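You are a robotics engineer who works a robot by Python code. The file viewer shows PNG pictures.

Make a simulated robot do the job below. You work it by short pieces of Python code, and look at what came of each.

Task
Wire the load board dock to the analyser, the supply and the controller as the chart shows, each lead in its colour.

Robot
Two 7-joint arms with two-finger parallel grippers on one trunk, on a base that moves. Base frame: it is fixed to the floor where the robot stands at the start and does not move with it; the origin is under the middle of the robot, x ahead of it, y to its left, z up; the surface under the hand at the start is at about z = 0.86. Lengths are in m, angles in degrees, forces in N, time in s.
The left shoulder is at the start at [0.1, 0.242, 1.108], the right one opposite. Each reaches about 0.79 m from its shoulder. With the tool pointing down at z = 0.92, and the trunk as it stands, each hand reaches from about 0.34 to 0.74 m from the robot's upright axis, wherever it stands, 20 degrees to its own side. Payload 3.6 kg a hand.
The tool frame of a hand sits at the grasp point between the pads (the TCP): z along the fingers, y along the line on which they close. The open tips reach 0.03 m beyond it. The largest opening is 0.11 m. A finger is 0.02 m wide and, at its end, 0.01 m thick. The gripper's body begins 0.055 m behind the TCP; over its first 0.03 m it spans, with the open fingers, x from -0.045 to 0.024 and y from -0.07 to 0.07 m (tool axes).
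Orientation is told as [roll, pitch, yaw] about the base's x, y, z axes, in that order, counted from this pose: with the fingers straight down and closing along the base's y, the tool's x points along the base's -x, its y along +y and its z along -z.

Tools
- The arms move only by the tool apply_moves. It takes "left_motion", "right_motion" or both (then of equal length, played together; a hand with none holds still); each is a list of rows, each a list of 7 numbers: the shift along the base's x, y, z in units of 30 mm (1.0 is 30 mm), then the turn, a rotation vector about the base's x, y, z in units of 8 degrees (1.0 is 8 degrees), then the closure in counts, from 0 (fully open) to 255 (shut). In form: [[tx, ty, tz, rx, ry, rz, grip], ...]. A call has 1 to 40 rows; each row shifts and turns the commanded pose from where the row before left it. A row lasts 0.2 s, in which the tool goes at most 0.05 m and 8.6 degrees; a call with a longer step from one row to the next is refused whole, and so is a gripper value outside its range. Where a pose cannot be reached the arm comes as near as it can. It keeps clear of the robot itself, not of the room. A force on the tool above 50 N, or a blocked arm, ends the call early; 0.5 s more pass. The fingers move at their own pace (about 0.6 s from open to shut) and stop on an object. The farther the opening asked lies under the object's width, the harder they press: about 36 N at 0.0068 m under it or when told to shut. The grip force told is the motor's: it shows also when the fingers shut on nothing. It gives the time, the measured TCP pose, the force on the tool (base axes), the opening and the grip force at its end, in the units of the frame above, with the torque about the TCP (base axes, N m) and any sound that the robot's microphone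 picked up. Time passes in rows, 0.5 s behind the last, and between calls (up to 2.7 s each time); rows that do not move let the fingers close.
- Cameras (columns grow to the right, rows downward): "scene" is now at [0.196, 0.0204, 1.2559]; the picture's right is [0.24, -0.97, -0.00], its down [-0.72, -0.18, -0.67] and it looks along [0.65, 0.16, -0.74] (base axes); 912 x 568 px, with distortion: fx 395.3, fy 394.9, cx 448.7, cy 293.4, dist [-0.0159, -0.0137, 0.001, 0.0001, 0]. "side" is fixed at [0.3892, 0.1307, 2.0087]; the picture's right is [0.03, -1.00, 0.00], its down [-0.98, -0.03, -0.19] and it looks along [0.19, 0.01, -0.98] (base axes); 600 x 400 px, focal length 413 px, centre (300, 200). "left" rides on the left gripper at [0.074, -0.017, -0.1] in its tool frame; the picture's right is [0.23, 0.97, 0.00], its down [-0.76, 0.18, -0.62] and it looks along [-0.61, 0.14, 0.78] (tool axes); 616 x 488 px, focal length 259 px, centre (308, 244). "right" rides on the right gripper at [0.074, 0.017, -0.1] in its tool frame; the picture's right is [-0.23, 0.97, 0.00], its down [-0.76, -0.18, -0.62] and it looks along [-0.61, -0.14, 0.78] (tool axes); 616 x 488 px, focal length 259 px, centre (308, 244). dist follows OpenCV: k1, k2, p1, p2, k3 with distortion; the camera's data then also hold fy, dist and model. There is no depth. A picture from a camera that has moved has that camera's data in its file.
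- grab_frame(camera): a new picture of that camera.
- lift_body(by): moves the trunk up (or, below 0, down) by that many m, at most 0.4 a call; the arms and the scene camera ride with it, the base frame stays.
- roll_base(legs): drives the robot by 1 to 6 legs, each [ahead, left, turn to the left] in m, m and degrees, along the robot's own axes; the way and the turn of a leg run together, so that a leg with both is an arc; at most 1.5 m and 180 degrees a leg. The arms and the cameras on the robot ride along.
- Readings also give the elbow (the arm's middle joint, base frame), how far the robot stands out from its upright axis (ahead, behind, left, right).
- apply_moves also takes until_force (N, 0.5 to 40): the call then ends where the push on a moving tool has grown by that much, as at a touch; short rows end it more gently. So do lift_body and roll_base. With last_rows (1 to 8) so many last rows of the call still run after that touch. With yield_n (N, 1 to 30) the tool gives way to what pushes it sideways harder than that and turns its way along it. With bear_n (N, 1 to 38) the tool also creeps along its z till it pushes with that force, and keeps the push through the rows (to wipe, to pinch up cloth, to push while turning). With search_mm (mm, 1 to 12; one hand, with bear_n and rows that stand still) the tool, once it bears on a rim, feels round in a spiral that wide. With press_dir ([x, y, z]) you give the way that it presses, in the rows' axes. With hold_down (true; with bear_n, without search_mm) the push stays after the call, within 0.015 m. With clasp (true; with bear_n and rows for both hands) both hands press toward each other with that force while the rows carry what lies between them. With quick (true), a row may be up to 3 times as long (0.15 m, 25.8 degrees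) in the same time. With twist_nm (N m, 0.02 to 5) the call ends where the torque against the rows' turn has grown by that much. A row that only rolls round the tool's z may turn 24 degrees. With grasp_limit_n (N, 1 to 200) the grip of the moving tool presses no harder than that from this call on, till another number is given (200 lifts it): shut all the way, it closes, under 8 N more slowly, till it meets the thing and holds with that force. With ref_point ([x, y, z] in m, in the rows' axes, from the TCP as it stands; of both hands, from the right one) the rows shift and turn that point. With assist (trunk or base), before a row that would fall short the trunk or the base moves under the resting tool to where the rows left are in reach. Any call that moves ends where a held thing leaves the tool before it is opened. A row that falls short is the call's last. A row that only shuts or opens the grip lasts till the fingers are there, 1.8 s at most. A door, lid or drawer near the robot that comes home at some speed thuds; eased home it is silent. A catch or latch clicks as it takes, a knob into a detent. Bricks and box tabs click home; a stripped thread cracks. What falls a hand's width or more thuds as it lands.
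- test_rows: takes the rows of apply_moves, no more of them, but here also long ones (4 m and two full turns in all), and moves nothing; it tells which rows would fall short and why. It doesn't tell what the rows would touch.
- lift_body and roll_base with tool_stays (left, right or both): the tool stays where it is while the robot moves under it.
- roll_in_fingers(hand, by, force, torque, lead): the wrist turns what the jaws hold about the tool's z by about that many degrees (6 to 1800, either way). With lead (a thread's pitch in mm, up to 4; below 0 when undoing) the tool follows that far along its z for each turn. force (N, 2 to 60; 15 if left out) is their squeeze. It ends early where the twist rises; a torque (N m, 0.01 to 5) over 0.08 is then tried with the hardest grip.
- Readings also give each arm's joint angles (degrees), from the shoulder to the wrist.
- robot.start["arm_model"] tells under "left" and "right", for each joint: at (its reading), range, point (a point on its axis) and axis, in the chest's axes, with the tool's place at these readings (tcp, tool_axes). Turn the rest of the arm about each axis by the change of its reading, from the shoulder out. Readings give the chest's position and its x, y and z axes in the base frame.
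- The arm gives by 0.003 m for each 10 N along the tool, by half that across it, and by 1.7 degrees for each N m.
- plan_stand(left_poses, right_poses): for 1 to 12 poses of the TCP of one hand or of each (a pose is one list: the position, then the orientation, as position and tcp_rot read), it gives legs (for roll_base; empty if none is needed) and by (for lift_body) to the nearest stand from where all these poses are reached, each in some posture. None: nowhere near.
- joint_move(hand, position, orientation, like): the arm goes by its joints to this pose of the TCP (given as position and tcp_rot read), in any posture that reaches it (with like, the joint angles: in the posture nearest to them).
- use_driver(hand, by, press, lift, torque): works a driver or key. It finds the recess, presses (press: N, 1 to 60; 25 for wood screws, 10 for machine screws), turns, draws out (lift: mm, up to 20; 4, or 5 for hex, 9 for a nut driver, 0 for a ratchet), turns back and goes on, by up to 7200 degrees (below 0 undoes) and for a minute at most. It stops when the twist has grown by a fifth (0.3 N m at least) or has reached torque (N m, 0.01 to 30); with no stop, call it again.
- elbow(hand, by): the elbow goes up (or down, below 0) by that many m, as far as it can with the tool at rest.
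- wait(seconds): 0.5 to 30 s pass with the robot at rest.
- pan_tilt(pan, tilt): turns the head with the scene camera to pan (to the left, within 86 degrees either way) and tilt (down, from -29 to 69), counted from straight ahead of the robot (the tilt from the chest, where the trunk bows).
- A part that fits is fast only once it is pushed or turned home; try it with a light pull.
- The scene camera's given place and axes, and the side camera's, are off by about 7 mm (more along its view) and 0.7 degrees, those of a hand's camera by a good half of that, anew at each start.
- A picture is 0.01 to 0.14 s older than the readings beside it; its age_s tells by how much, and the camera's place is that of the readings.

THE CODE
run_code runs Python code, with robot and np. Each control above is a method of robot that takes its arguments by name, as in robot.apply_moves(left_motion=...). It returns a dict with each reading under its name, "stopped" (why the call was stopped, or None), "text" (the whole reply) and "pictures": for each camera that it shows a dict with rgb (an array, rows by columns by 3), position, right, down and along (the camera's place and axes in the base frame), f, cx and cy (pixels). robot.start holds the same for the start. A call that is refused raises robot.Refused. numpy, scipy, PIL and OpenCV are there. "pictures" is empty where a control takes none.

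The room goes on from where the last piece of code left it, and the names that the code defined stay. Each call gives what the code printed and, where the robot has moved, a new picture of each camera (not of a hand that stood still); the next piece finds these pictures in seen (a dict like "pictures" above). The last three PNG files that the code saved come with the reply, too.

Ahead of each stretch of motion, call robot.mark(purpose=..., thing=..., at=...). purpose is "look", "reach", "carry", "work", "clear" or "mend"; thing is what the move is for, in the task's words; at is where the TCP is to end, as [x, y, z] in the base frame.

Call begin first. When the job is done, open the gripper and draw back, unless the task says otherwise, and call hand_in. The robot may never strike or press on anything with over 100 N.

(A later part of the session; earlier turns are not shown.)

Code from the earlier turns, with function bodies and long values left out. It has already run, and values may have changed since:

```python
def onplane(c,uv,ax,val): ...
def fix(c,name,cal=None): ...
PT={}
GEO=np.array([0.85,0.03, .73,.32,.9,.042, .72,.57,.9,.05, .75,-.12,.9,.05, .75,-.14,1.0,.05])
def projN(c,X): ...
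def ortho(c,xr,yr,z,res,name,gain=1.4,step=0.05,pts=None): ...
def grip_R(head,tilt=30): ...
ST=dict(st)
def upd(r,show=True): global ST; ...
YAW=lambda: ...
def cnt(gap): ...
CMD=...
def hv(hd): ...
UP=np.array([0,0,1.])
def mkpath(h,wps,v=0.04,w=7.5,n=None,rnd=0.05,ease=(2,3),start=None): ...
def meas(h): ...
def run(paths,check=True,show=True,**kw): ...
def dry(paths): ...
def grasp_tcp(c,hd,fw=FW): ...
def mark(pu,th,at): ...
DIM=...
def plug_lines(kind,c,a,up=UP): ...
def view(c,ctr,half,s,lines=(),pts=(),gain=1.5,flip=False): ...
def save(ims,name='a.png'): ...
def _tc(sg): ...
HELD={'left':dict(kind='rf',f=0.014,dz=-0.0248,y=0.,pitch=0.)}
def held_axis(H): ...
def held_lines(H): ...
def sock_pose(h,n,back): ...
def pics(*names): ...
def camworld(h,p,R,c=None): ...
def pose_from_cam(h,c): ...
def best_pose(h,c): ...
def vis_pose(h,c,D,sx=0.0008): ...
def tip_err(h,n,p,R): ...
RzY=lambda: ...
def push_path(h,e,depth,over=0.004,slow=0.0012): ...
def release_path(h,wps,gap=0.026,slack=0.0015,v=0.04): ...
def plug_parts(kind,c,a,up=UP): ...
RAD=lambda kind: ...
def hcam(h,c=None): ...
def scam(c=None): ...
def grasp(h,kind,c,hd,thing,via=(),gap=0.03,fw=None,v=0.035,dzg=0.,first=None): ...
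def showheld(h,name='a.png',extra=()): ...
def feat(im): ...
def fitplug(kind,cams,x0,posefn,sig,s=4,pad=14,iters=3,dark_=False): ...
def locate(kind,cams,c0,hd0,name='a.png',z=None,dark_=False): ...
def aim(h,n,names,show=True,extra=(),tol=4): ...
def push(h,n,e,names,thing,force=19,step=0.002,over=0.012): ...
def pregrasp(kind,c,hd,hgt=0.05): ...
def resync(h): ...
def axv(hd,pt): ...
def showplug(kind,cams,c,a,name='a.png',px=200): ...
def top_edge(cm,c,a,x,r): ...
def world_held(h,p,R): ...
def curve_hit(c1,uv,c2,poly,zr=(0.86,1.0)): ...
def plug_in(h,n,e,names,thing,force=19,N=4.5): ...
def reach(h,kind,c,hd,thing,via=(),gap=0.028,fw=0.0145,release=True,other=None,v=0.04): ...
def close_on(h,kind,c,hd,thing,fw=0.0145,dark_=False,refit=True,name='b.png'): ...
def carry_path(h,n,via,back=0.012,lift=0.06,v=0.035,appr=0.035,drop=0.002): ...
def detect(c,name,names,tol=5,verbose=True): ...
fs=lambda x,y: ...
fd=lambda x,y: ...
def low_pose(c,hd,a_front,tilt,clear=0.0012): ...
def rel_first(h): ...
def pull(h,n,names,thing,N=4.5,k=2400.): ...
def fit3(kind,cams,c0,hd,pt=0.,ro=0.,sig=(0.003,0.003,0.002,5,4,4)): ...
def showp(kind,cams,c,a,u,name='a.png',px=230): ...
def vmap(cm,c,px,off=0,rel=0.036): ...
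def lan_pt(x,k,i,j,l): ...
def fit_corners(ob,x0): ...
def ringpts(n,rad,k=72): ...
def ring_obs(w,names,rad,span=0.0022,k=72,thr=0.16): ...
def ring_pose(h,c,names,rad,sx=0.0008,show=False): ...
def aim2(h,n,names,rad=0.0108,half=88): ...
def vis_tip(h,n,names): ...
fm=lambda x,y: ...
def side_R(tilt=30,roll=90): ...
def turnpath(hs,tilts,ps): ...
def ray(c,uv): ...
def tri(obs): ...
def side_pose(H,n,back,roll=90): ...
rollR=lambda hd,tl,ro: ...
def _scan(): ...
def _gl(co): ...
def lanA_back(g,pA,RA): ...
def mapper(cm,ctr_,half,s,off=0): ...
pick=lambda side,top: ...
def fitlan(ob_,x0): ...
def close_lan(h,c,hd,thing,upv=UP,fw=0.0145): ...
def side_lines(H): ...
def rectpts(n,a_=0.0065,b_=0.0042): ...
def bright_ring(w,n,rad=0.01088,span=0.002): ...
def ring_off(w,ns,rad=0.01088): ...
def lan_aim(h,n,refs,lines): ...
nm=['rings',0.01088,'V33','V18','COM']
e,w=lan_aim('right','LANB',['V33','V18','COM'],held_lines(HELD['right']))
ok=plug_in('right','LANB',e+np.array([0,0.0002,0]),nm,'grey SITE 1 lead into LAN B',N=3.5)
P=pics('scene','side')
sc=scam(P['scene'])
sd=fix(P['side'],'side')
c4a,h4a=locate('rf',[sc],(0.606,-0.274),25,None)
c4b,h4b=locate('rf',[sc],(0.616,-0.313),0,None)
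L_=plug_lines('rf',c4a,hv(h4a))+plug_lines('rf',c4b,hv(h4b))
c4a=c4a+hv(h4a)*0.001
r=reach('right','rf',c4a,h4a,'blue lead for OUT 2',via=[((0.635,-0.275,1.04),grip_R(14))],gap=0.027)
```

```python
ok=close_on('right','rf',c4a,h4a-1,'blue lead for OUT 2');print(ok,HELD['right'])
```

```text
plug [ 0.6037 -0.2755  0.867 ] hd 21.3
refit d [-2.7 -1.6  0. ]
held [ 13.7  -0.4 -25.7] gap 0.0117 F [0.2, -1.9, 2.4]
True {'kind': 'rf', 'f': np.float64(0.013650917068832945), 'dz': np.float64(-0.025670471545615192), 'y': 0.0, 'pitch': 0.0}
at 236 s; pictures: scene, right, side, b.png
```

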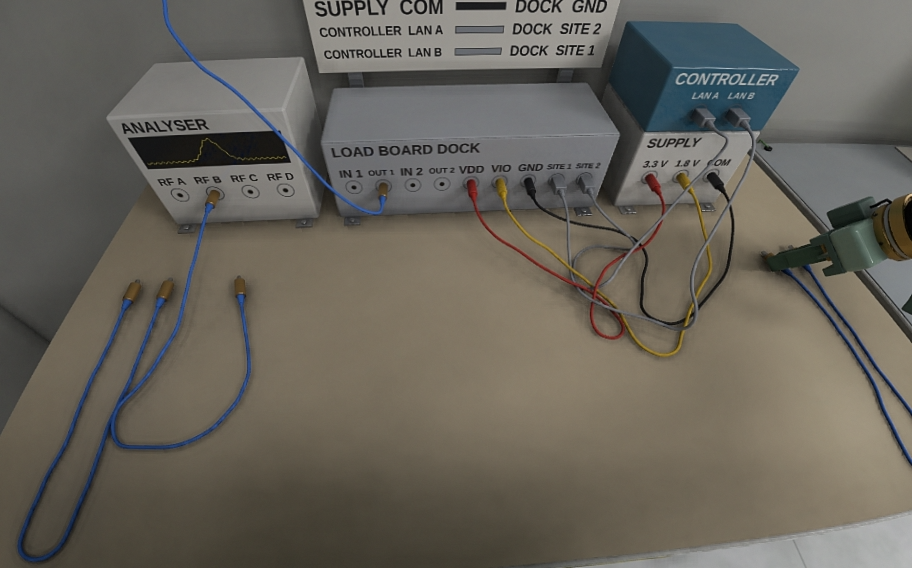

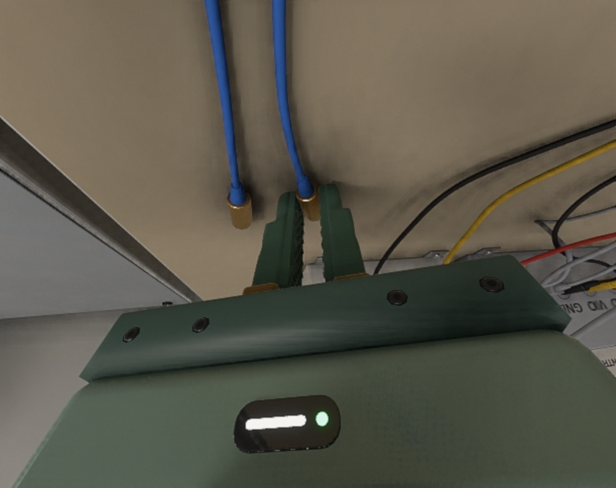

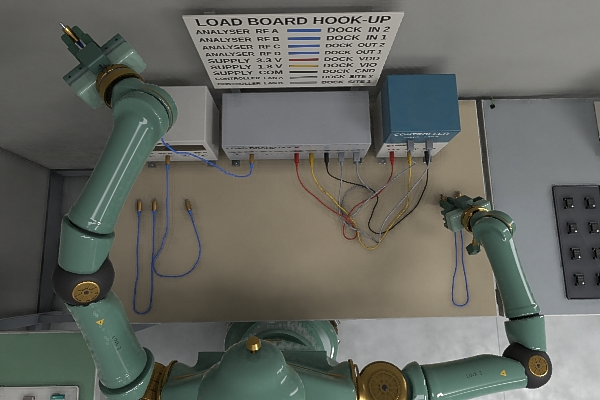

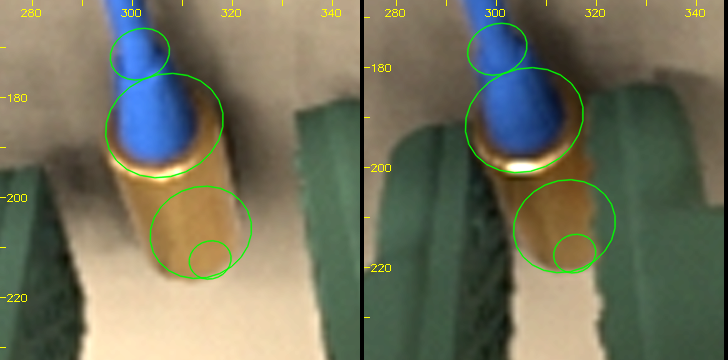

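```python
pth,p=carry_path('right','OUT2',[((0.51,-0.21,1.05),grip_R(30,26)),((0.49,-0.03,1.08),grip_R(35,26)),((0.565,0.12,1.06),grip_R(22,28)),((0.63,0.18,0.985),grip_R(5))],back=0.012,lift=0.07,v=0.034,appr=0.022,drop=0.004)
print(len(pth),p)
mark('carry','blue lead to OUT 2',p)
r=run({'right':pth})
e,c=aim2('right','OUT2',['IN1','OUT1','IN2','OUT2','VDD','VIO','GND'],half=176)
nm=['IN1','IN2'];e1,_,D=aim('right','OUT2',nm,show=False)
```

```text
24 [0.674  0.1845 0.9408]
t 240.8 stopped: None
  > right joints allow a turn about the tool's z of: [70.0, -270.0]
  right [0.6741, 0.1873, 0.9402] [0.1, -30.3, 2.4] F [-0.4, -0.4, -1.0] T [0.0, -0.01, 0.02] gap 0.0117 gf 36.0 q [  99   16  -86   88   88 -100  103]
  meas-cmd right [ 0.1  2.8 -0.6] [ 0.1  -0.3   0.22]
ring n {'IN1': 72, 'OUT1': 48, 'IN2': 72, 'OUT2': 15, 'VDD': 22, 'VIO': 44, 'GND': 45} rms mm 0.05 rad 0.01087
vis-meas [-0.1 -1.   0.4] tip err [-11.67   1.84  -0.48] cmd [-12.  -0.   0.]
vis-meas [ 0.3 -1.1  0.3] res 0.03 tip err [-11.32   1.82  -0.6 ] cmd [-12.  -0.   0.]
at 241 s; pictures: scene, right, side, a.png
```

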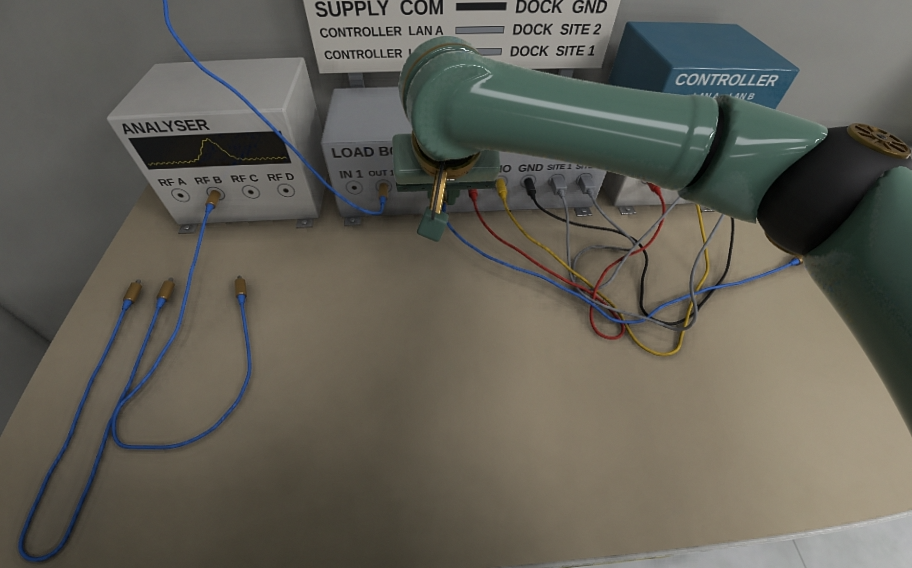

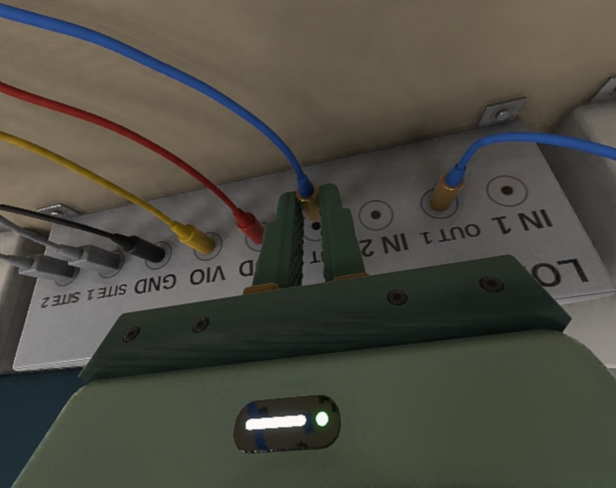

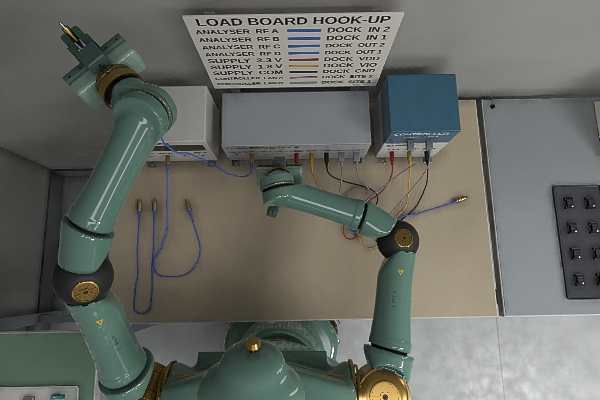

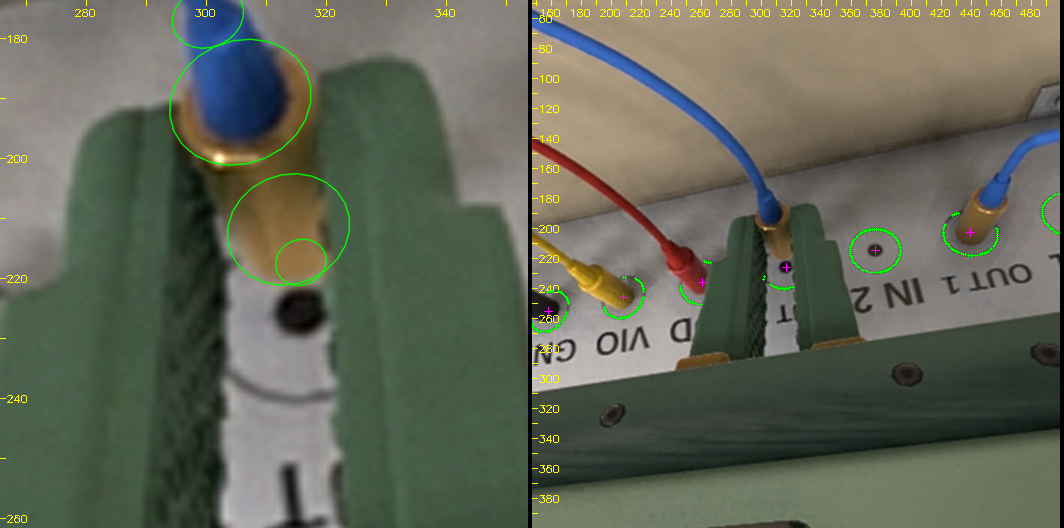

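```python
def ring_err(h,n,names):
    c=pics(h)[h];pv,Rv,dx,rs,ob_=ring_pose(h,c,names,0.01088);e=tip_err(h,n,pv,Rv);print('  e',(e*1000).round(2),'n',len(ob_));return e
def insert(h,n,names,thing,force=21,N=4.,bias=np.zeros(3)):
    e=ring_err(h,n,names)+bias
    for k in range(2):
        if np.abs(e[1:]).max()<(0.0008 if k==0 else 0.0012): break
        p=CMD[h][0]+RzY()@((np.array([-0.004+0.001*k,0,0])-e)*np.array([1,0.7,0.8]))
        mark('carry',thing,p);run({h:mkpath(h,[(p,)],v=0.006,ease=(0,1))},show=False);e=ring_err(h,n,names)+bias
    if np.abs(e[1:]).max()>0.0016: print('still off');return False
    return plug_in(h,n,e*np.array([1,0.85,0.9]),['rings',0.01088]+names,thing,force=force,N=N)
ok=insert('right','OUT2',['IN1','OUT1','IN2','OUT2','VDD','VIO','GND'],'blue lead into OUT 2');print(ok)
```

```text
e [-11.68   1.83  -0.48] n 317
  e [-3.87  0.05 -0.43] n 318
push: stopped in row 12 (r of 14 ['heard: snap'] F [-4.4, -0.9, 3.1] T [-0.05, 0.09, -0.06] tip [5.95 0.03 0.42] res 0.04 gap 0.0117
pull: [3.17, 1.99, -1.44] [] tip [ 5.85 -0.08  0.54]
True
at 245 s; pictures: scene, right, side
```

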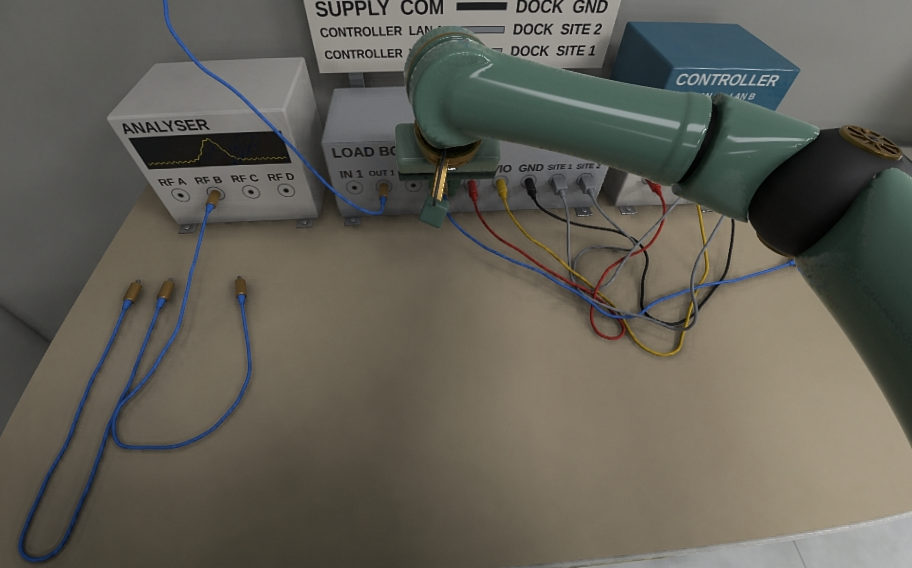

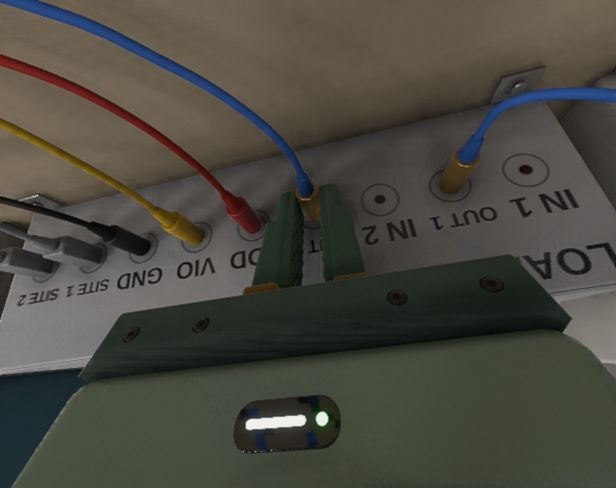

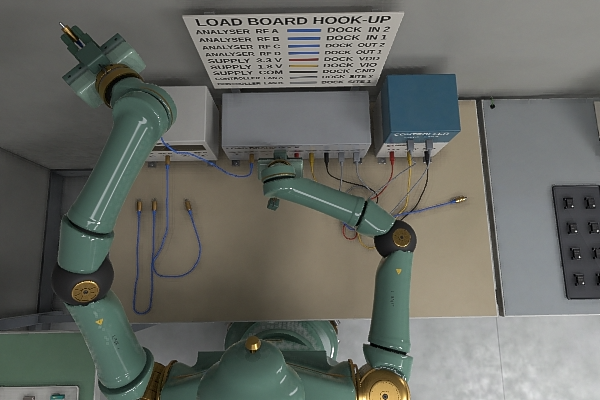

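```python
sd=fix(pics('side')['side'],'side')
c4b,h4b=locate('rf',[sd],onplane(sd,(461.5,199.5),2,GEO[0]+0.0065),-68,'a.png')
first,upw=rel_first('right');g=grasp_tcp(c4b,h4b,0.0145)
pth=first+mkpath('right',[upw,((0.57,0.10,1.06),grip_R(-8,27)),((0.53,-0.12,1.10),grip_R(-35,24)),(g+UP*0.14-hv(h4b)*0.015,grip_R(h4b),cnt(0.028)),(g+UP*0.09-hv(h4b)*0.012,)],start=first[-1],rnd=0.04,ease=(1,3))
mark('reach','blue OUT 2 lead, analyser end',pth[-1][0]);print(len(pth))
r=run({'right':pth})
```

```text
plug [ 0.6097 -0.3114  0.867 ] hd -72.0
22
t 250.5 stopped: None
  > right joints allow a turn about the tool's z of: [30.0, -310.0]
  right [0.6032, -0.2867, 0.9813] [-0.2, -31.1, -72.4] F [0.2, -0.9, 0.0] T [0.0, -0.02, -0.01] gap 0.0282 gf 0.1 q [ 119   68 -104   97  106 -119  142]
  meas-cmd right [ 1.7 -0.5 -0.7] [-1.1  -0.17 -0.47]
at 251 s; pictures: scene, right, side, a.png
```

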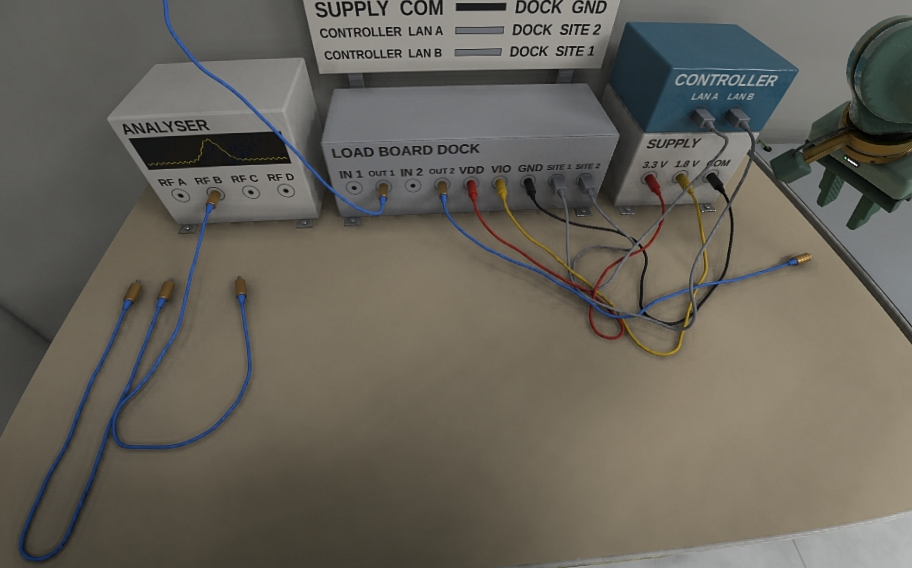

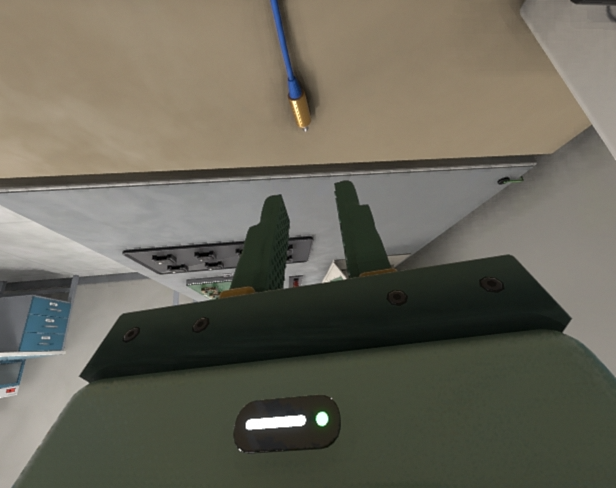

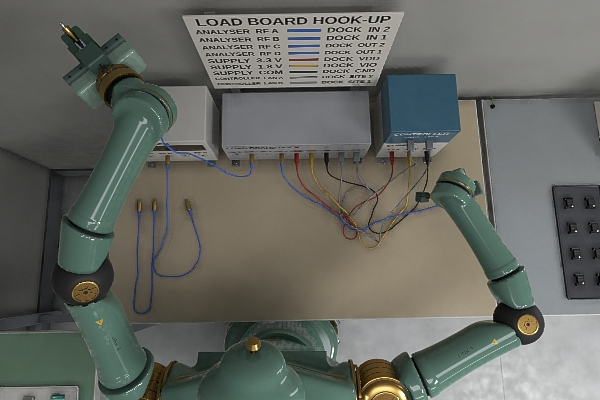

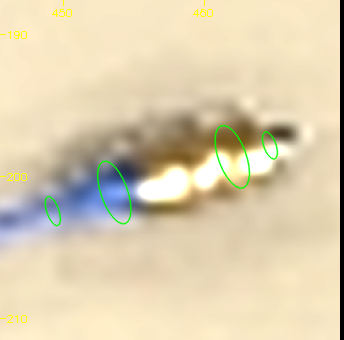

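```python
upd(robot.grab_frame(camera='left'),show=False) if False else None
print(CMD['left'][0],meas('left')[0],HELD['left'])
resync('left')
p,Rs=sock_pose('left','RFD',0.012)
pth=mkpath('left',[((0.635,0.43,1.28),grip_R(25,58)),((0.53,0.35,1.13),grip_R(10,36)),((0.52,0.35,1.01),grip_R(8,30)),(p-hv(YAW())*0.04+UP*0.006,Rs),(p,Rs)],v=0.036,rnd=0.05)
print(len(pth),dry({'left':pth}))
mark('carry','blue OUT 1 lead to RF D',p)
r=run({'left':pth})
if r: e,c=aim2('left','RFD',['RFA','RFB','RFC','RFD'],half=132)
```

```text
[0.7576 0.5    1.3836] [0.7579 0.4996 1.3843] {'kind': 'rf', 'f': np.float64(0.014551860846820664), 'dz': np.float64(-0.025439105807733342), 'y': 0.0, 'pitch': 0.0}
21 every row is in reach
t 255.1 stopped: None
  > left joints allow a turn about the tool's z of: [50.0, -330.0]
  left [0.6636, 0.4017, 0.9408] [0.0, -30.0, 2.2] F [-0.1, -0.5, 0.8] T [0.01, -0.02, -0.01] gap 0.011 gf 35.6 q [ 118   38 -111  102 -131   75 -130]
  meas-cmd left [-0.9  0.2  0.1] [ 0.    0.   -0.03]
ring n {'RFA': 72, 'RFB': 51, 'RFC': 50, 'RFD': 16} rms mm 0.04 rad 0.0109
vis-meas [ 0.3 -0.5 -0.3] tip err [-12.33   0.26  -0.2 ] cmd [-12.   0.   0.]
at 255 s; pictures: scene, left, side, a.png
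```

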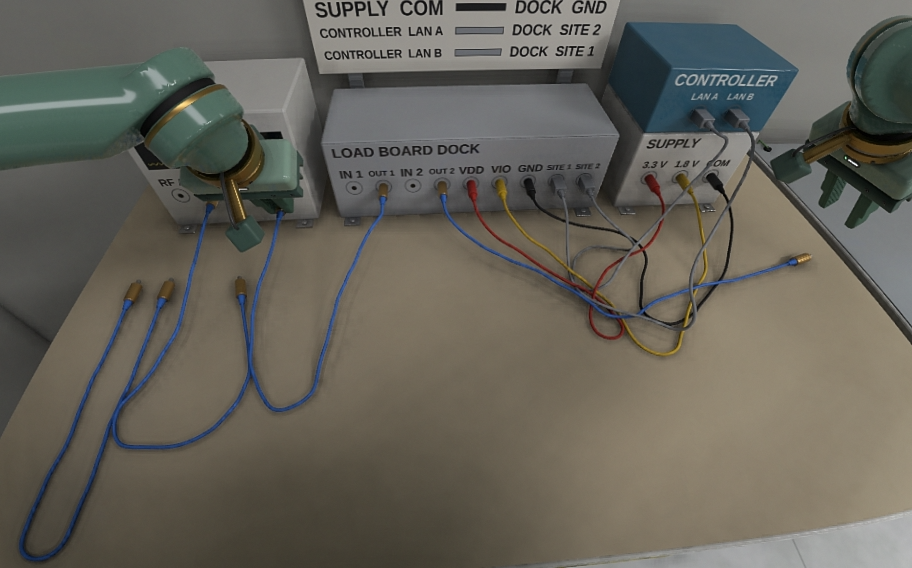

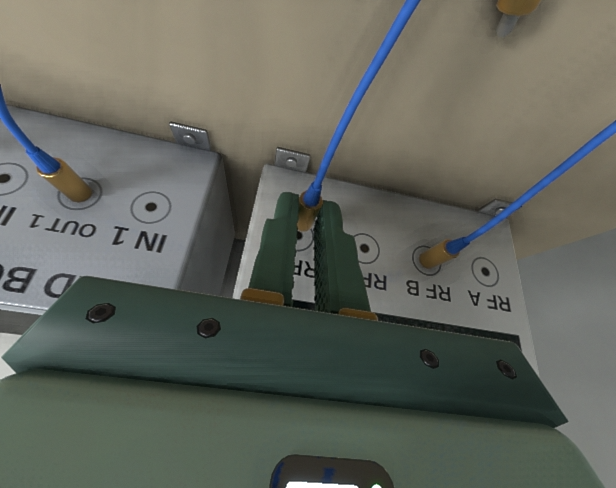

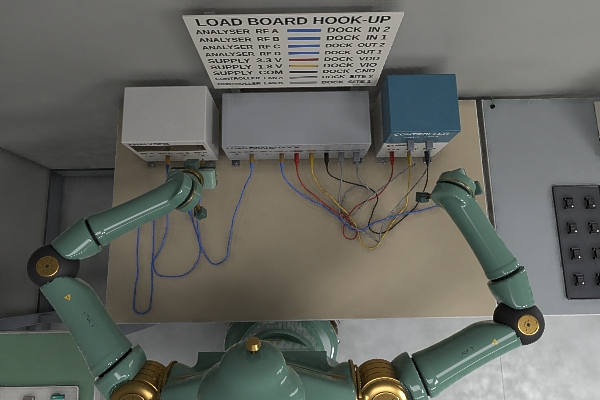

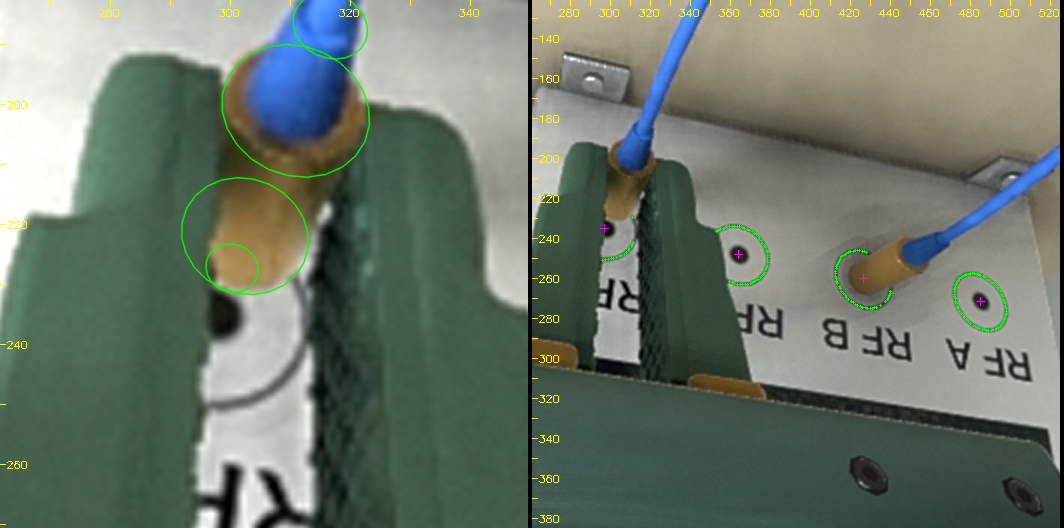

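```python
HELD['left']['dz']=-0.0257
ok=insert('left','RFD',['RFA','RFB','RFC','RFD'],'blue OUT 1 lead into RF D');print(ok)
P=pics('scene','side');sc=scam(P['scene']);sd=fix(P['side'],'side')
c2b,h2b=locate('rf',[sc],(0.58,0.449),18,'a.png')
ortho(sc,(0.28,0.76),(0.1,0.66),GEO[0]+0.003,0.0007,'b.png',gain=1.4)
```

```text
e [-12.33   0.25  -0.46] n 190
push: stopped in row 13 (l of 14 ['heard: snap'] F [-8.3, 1.2, 3.5] T [0.02, 0.12, 0.03] tip [6.45 0.22 0.32] res 0.03 gap 0.011
pull: [0.58, 2.34, 1.21] [] tip [6.19 0.12 0.62]
pull: [4.95, 2.1, 1.13] [] tip [6.21 0.15 0.59]
True
plug [0.5743 0.4448 0.867 ] hd 19.0
at 260 s; pictures: scene, left, side, a.png, b.png
```

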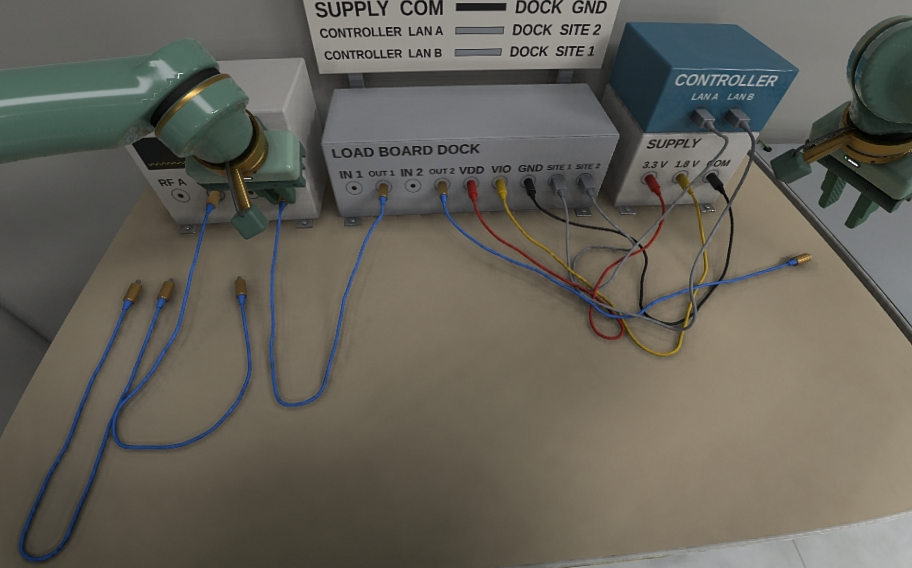

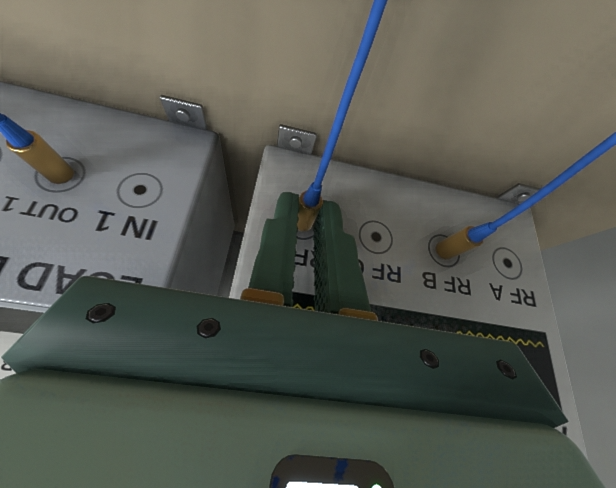

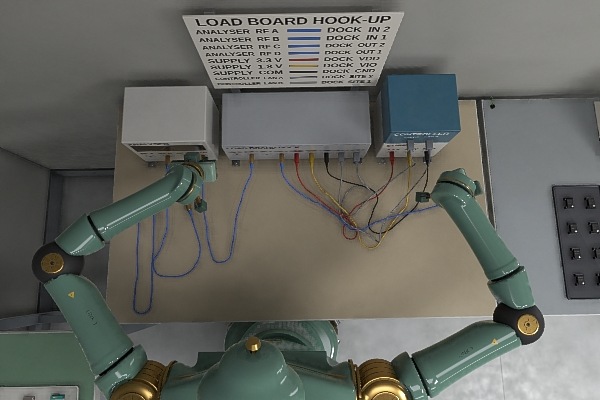

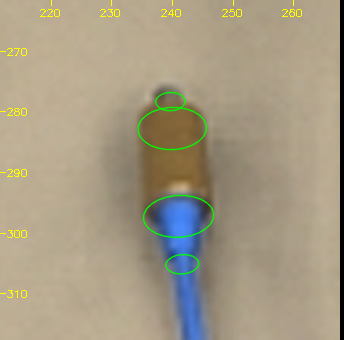

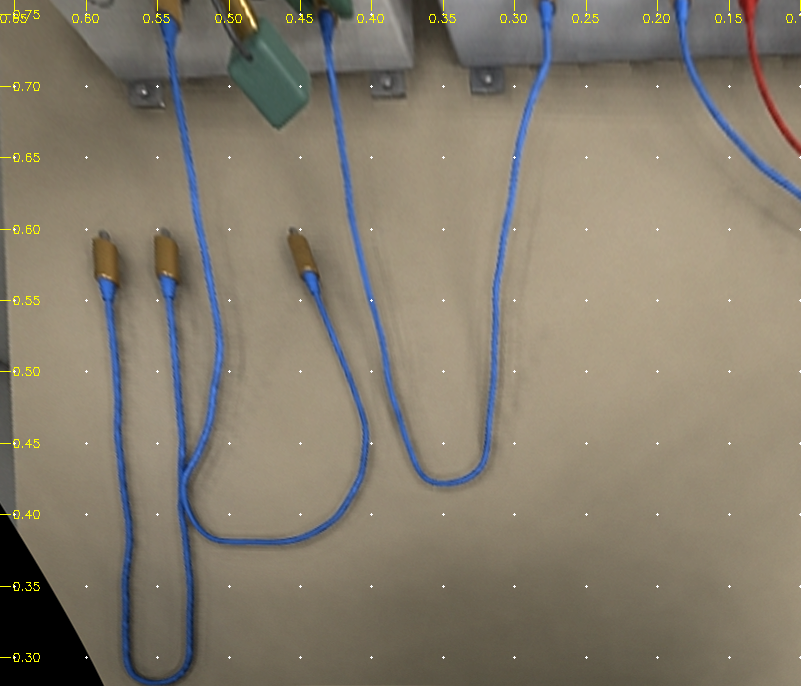

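```python
c2b=c2b+hv(h2b)*0.001
r=reach('left','rf',c2b,h2b,'blue RF B lead, dock end',via=[((0.59,0.438,0.975),grip_R(14))],gap=0.027)
if r:
    cm=hcam('left');c2,h2=locate('rf',[cm],c2b,h2b,'a.png');print((c2-c2b)*1000)
```

```text
reach None F [0.5, -0.8, -0.8] q [ 118   47 -119  125 -149   88 -103] []
plug [0.572  0.4454 0.867 ] hd 19.4
[-3.2235  0.2401  0.    ]
at 262 s; pictures: scene, left, side, a.png
```

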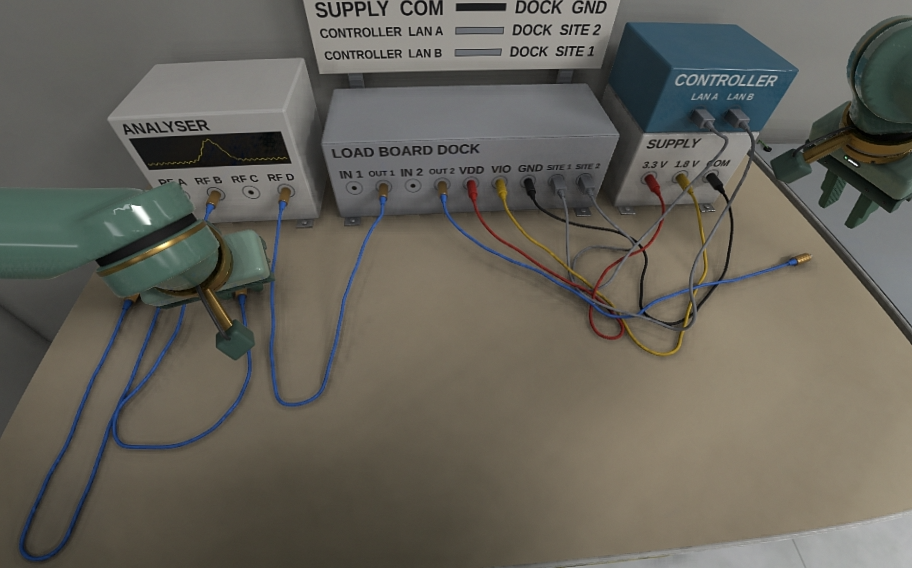

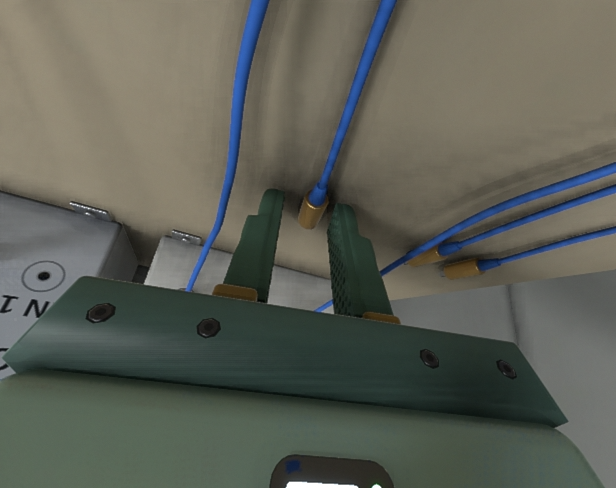

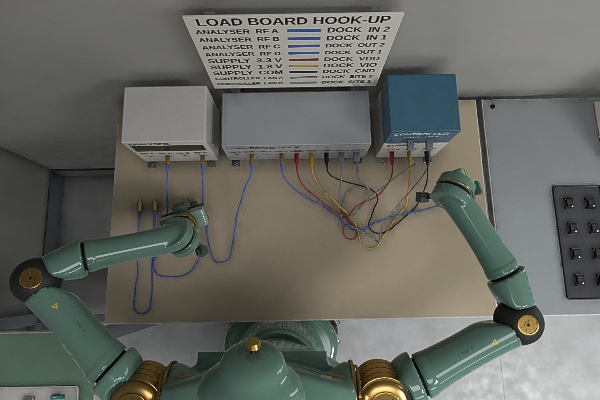

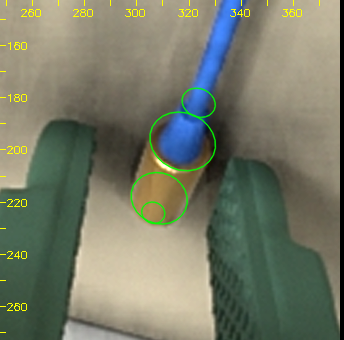

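```python
ok=close_on('left','rf',c2b,h2b,'blue RF B lead, dock end');print(ok,HELD['left'],ST['left_elbow'])
```

```text
plug [0.572  0.4454 0.867 ] hd 19.4
refit d [-3.   1.3  0. ]
held [ 14.1  -0.  -25.8] gap 0.0116 F [1.0, 0.2, 2.7]
True {'kind': 'rf', 'f': np.float64(0.014096568551268346), 'dz': np.float64(-0.02578110406893896), 'y': 0.0, 'pitch': 0.0} [0.3648, 0.662, 1.1587]
at 263 s; pictures: scene, left, side, b.png
```

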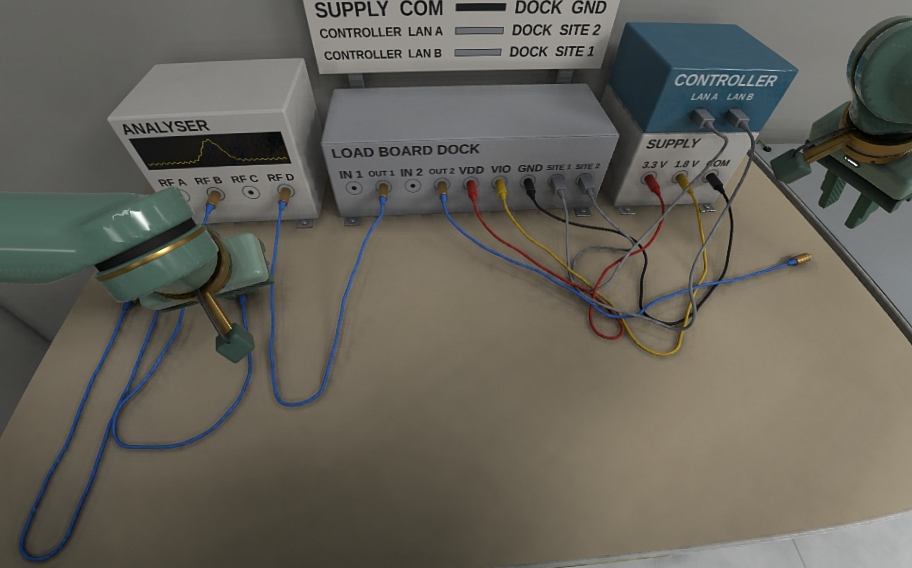

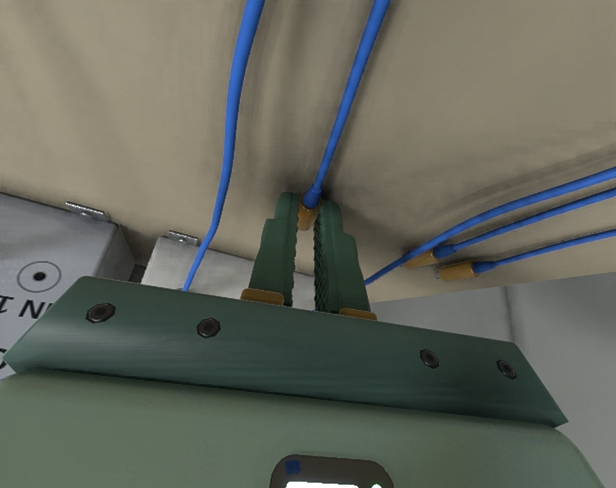

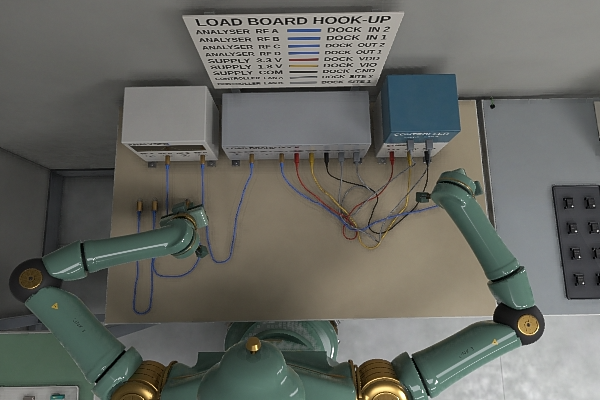

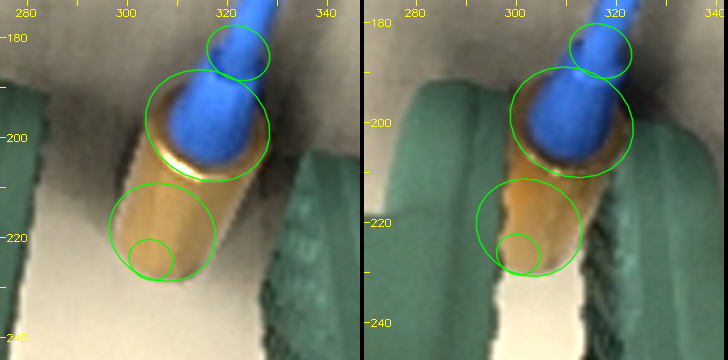

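```python
pth,p=carry_path('left','IN1',[((0.585,0.36,1.035),grip_R(6)),((0.63,0.312,0.995),grip_R(YAW()))],back=0.012,lift=0.10,v=0.034,appr=0.02,drop=0.005)
print(len(pth),p)
mark('carry','blue RF B lead to IN 1',p)
r=run({'left':pth})
if r: e,c=aim2('left','IN1',['IN1','OUT1','IN2','OUT2','VDD'],half=132)
```

```text
13 [0.6688 0.3074 0.9409]
t 266.9 stopped: None
  > left joints allow a turn about the tool's z of: [60.0, -320.0]
  left [0.6675, 0.308, 0.9404] [0.1, -30.3, 2.6] F [0.1, -0.5, -0.8] T [-0.01, 0.05, 0.02] gap 0.0116 gf 35.4 q [ 116   23 -109   95 -132   80 -123]
  meas-cmd left [-1.3  0.6 -0.5] [ 0.1  -0.3   0.42]
ring n {'IN1': 15, 'OUT1': 42, 'IN2': 72, 'OUT2': 41, 'VDD': 43} rms mm 0.04 rad 0.01088
vis-meas [-0.6 -0.5  0.3] tip err [-12.17   0.17   0.27] cmd [-12.   0.   0.]
at 267 s; pictures: scene, left, side, a.png
```

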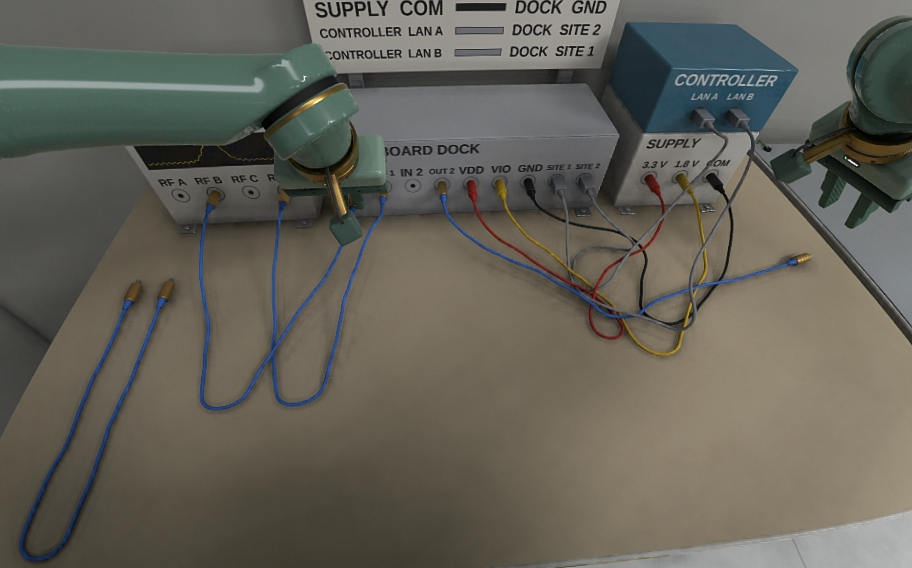

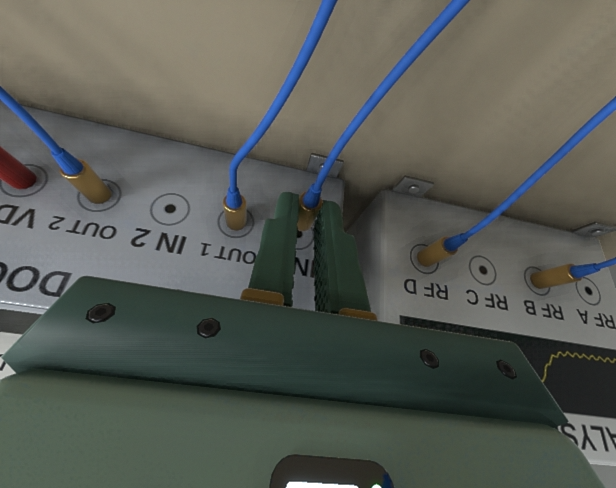

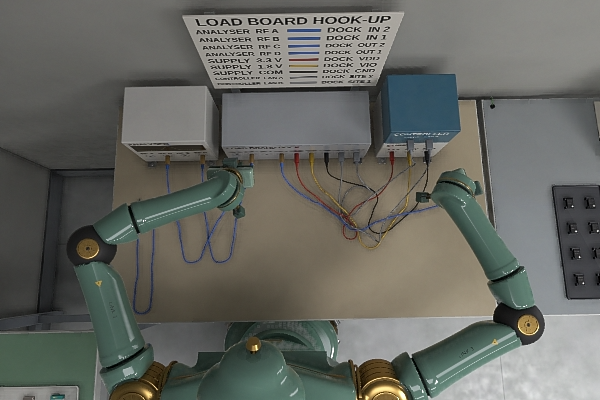

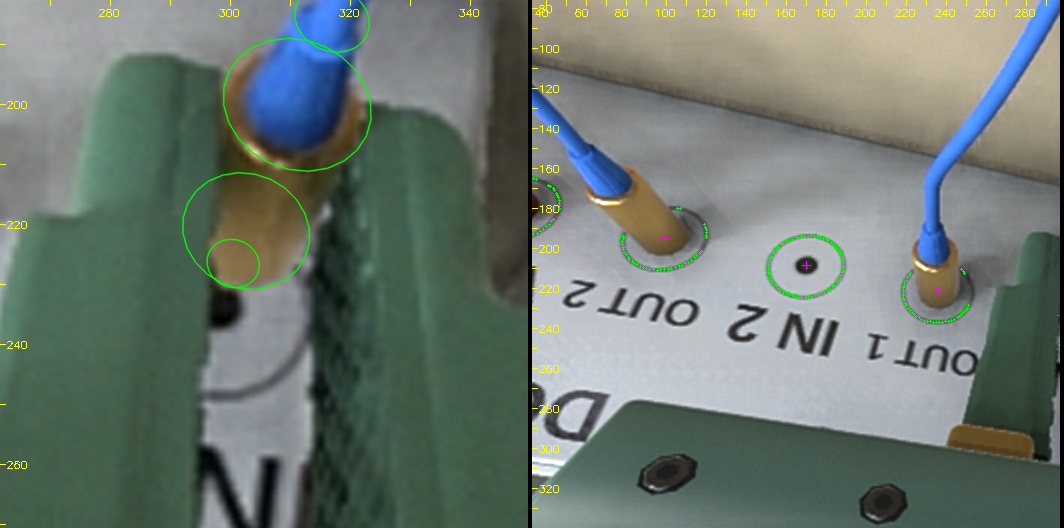

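```python
ok=insert('left','IN1',['IN1','OUT1','IN2','OUT2','VDD'],'blue RF B lead into IN 1',N=5.5);print(ok)
P=pics('scene','side');sc=scam(P['scene']);sd=fix(P['side'],'side')
c1b,h1b=locate('rf',[sc],(0.576,0.541),2,'a.png');c1a,h1a=locate('rf',[sc],(0.574,0.583),2,'b.png')
```

```text
e [-12.19   0.18   0.28] n 214
push: stopped in row 12 (l of 14 ['heard: snap'] F [-4.5, -0.3, 0.3] T [-0.05, 0.17, 0.0] tip [4.32 0.08 0.84] res 0.04 gap 0.0115
pull: [0.3, -0.72, -1.36] [] tip [4.23 0.08 0.85]
pull: [5.86, -0.38, -1.06] [] tip [4.26 0.07 0.83]
True
plug [0.5729 0.5402 0.867 ] hd 2.2
plug [0.5713 0.5821 0.867 ] hd 2.2
at 271 s; pictures: scene, left, side, a.png, b.png
```

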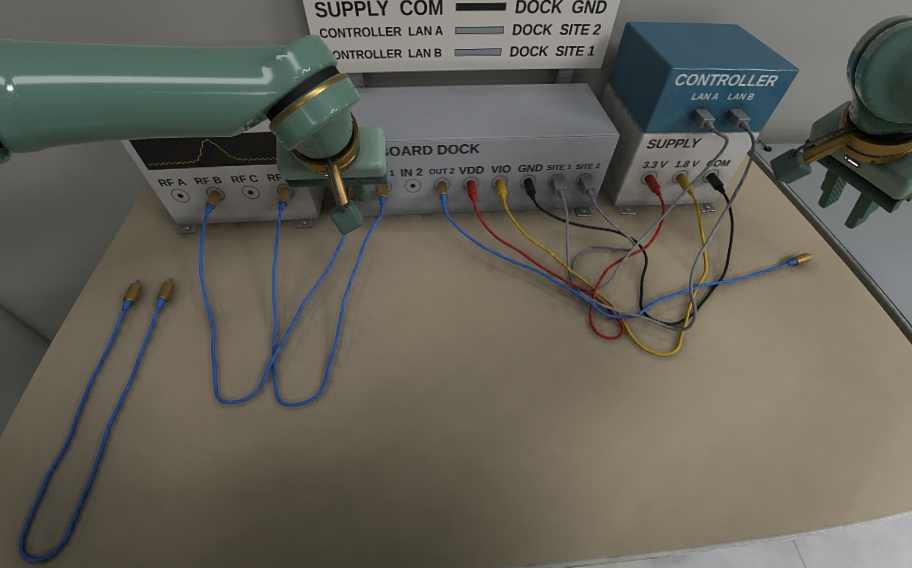

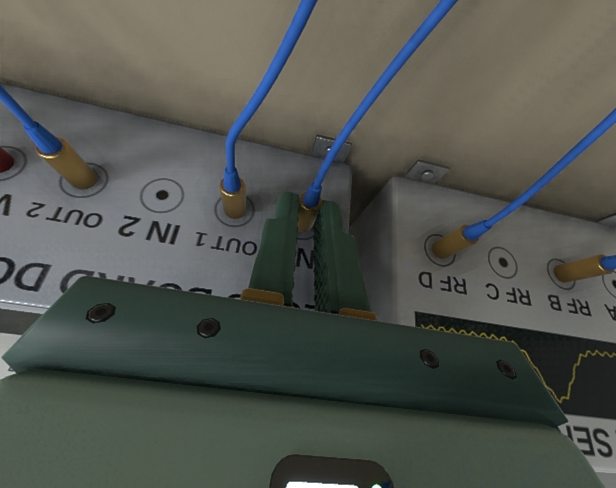

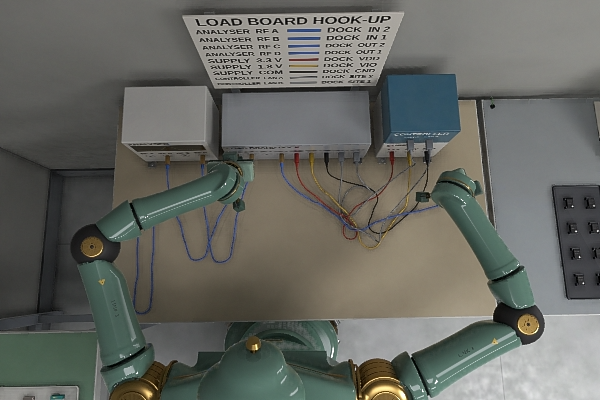

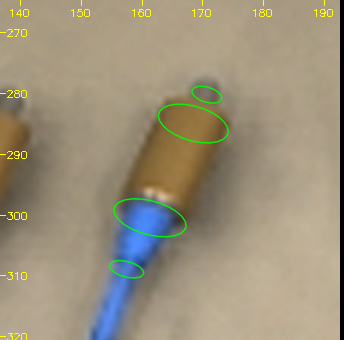

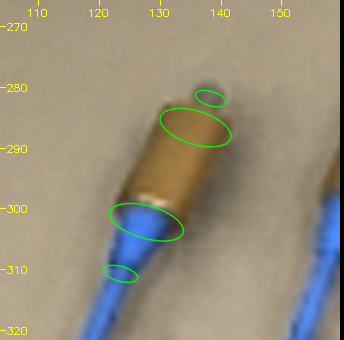

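```python
c1b=c1b+hv(h1b)*0.001
r=reach('left','rf',c1b,h1b,'blue lead for IN 2',via=[((0.595,0.43,0.995),grip_R(2))],gap=0.027)
if r:
    cm=hcam('left');c2,h2=locate('rf',[cm],c1b,h1b,'a.png');print((c2-c1b)*1000,ST['left_elbow'])
    sc=scam();ims=[]
    for n in ['RFB','RFD','IN1','OUT1','OUT2']:
        ims.append(view(sc,projN(sc,PT[n]-hv(YAW())*0.012),18,8,plug_lines('rf',PT[n]-hv(YAW())*DIM['rf']['L']/2,hv(YAW())),gain=1.8))
    save(ims,'b.png')
```

```text
reach None F [0.7, 0.5, 0.2] q [ 119   71 -120  124 -142   69 -135] []
plug [0.5718 0.5413 0.867 ] hd 2.1
[-2.0636  1.0967  0.    ] [0.2633, 0.733, 1.1327]
at 275 s; pictures: scene, left, side, a.png, b.png
```

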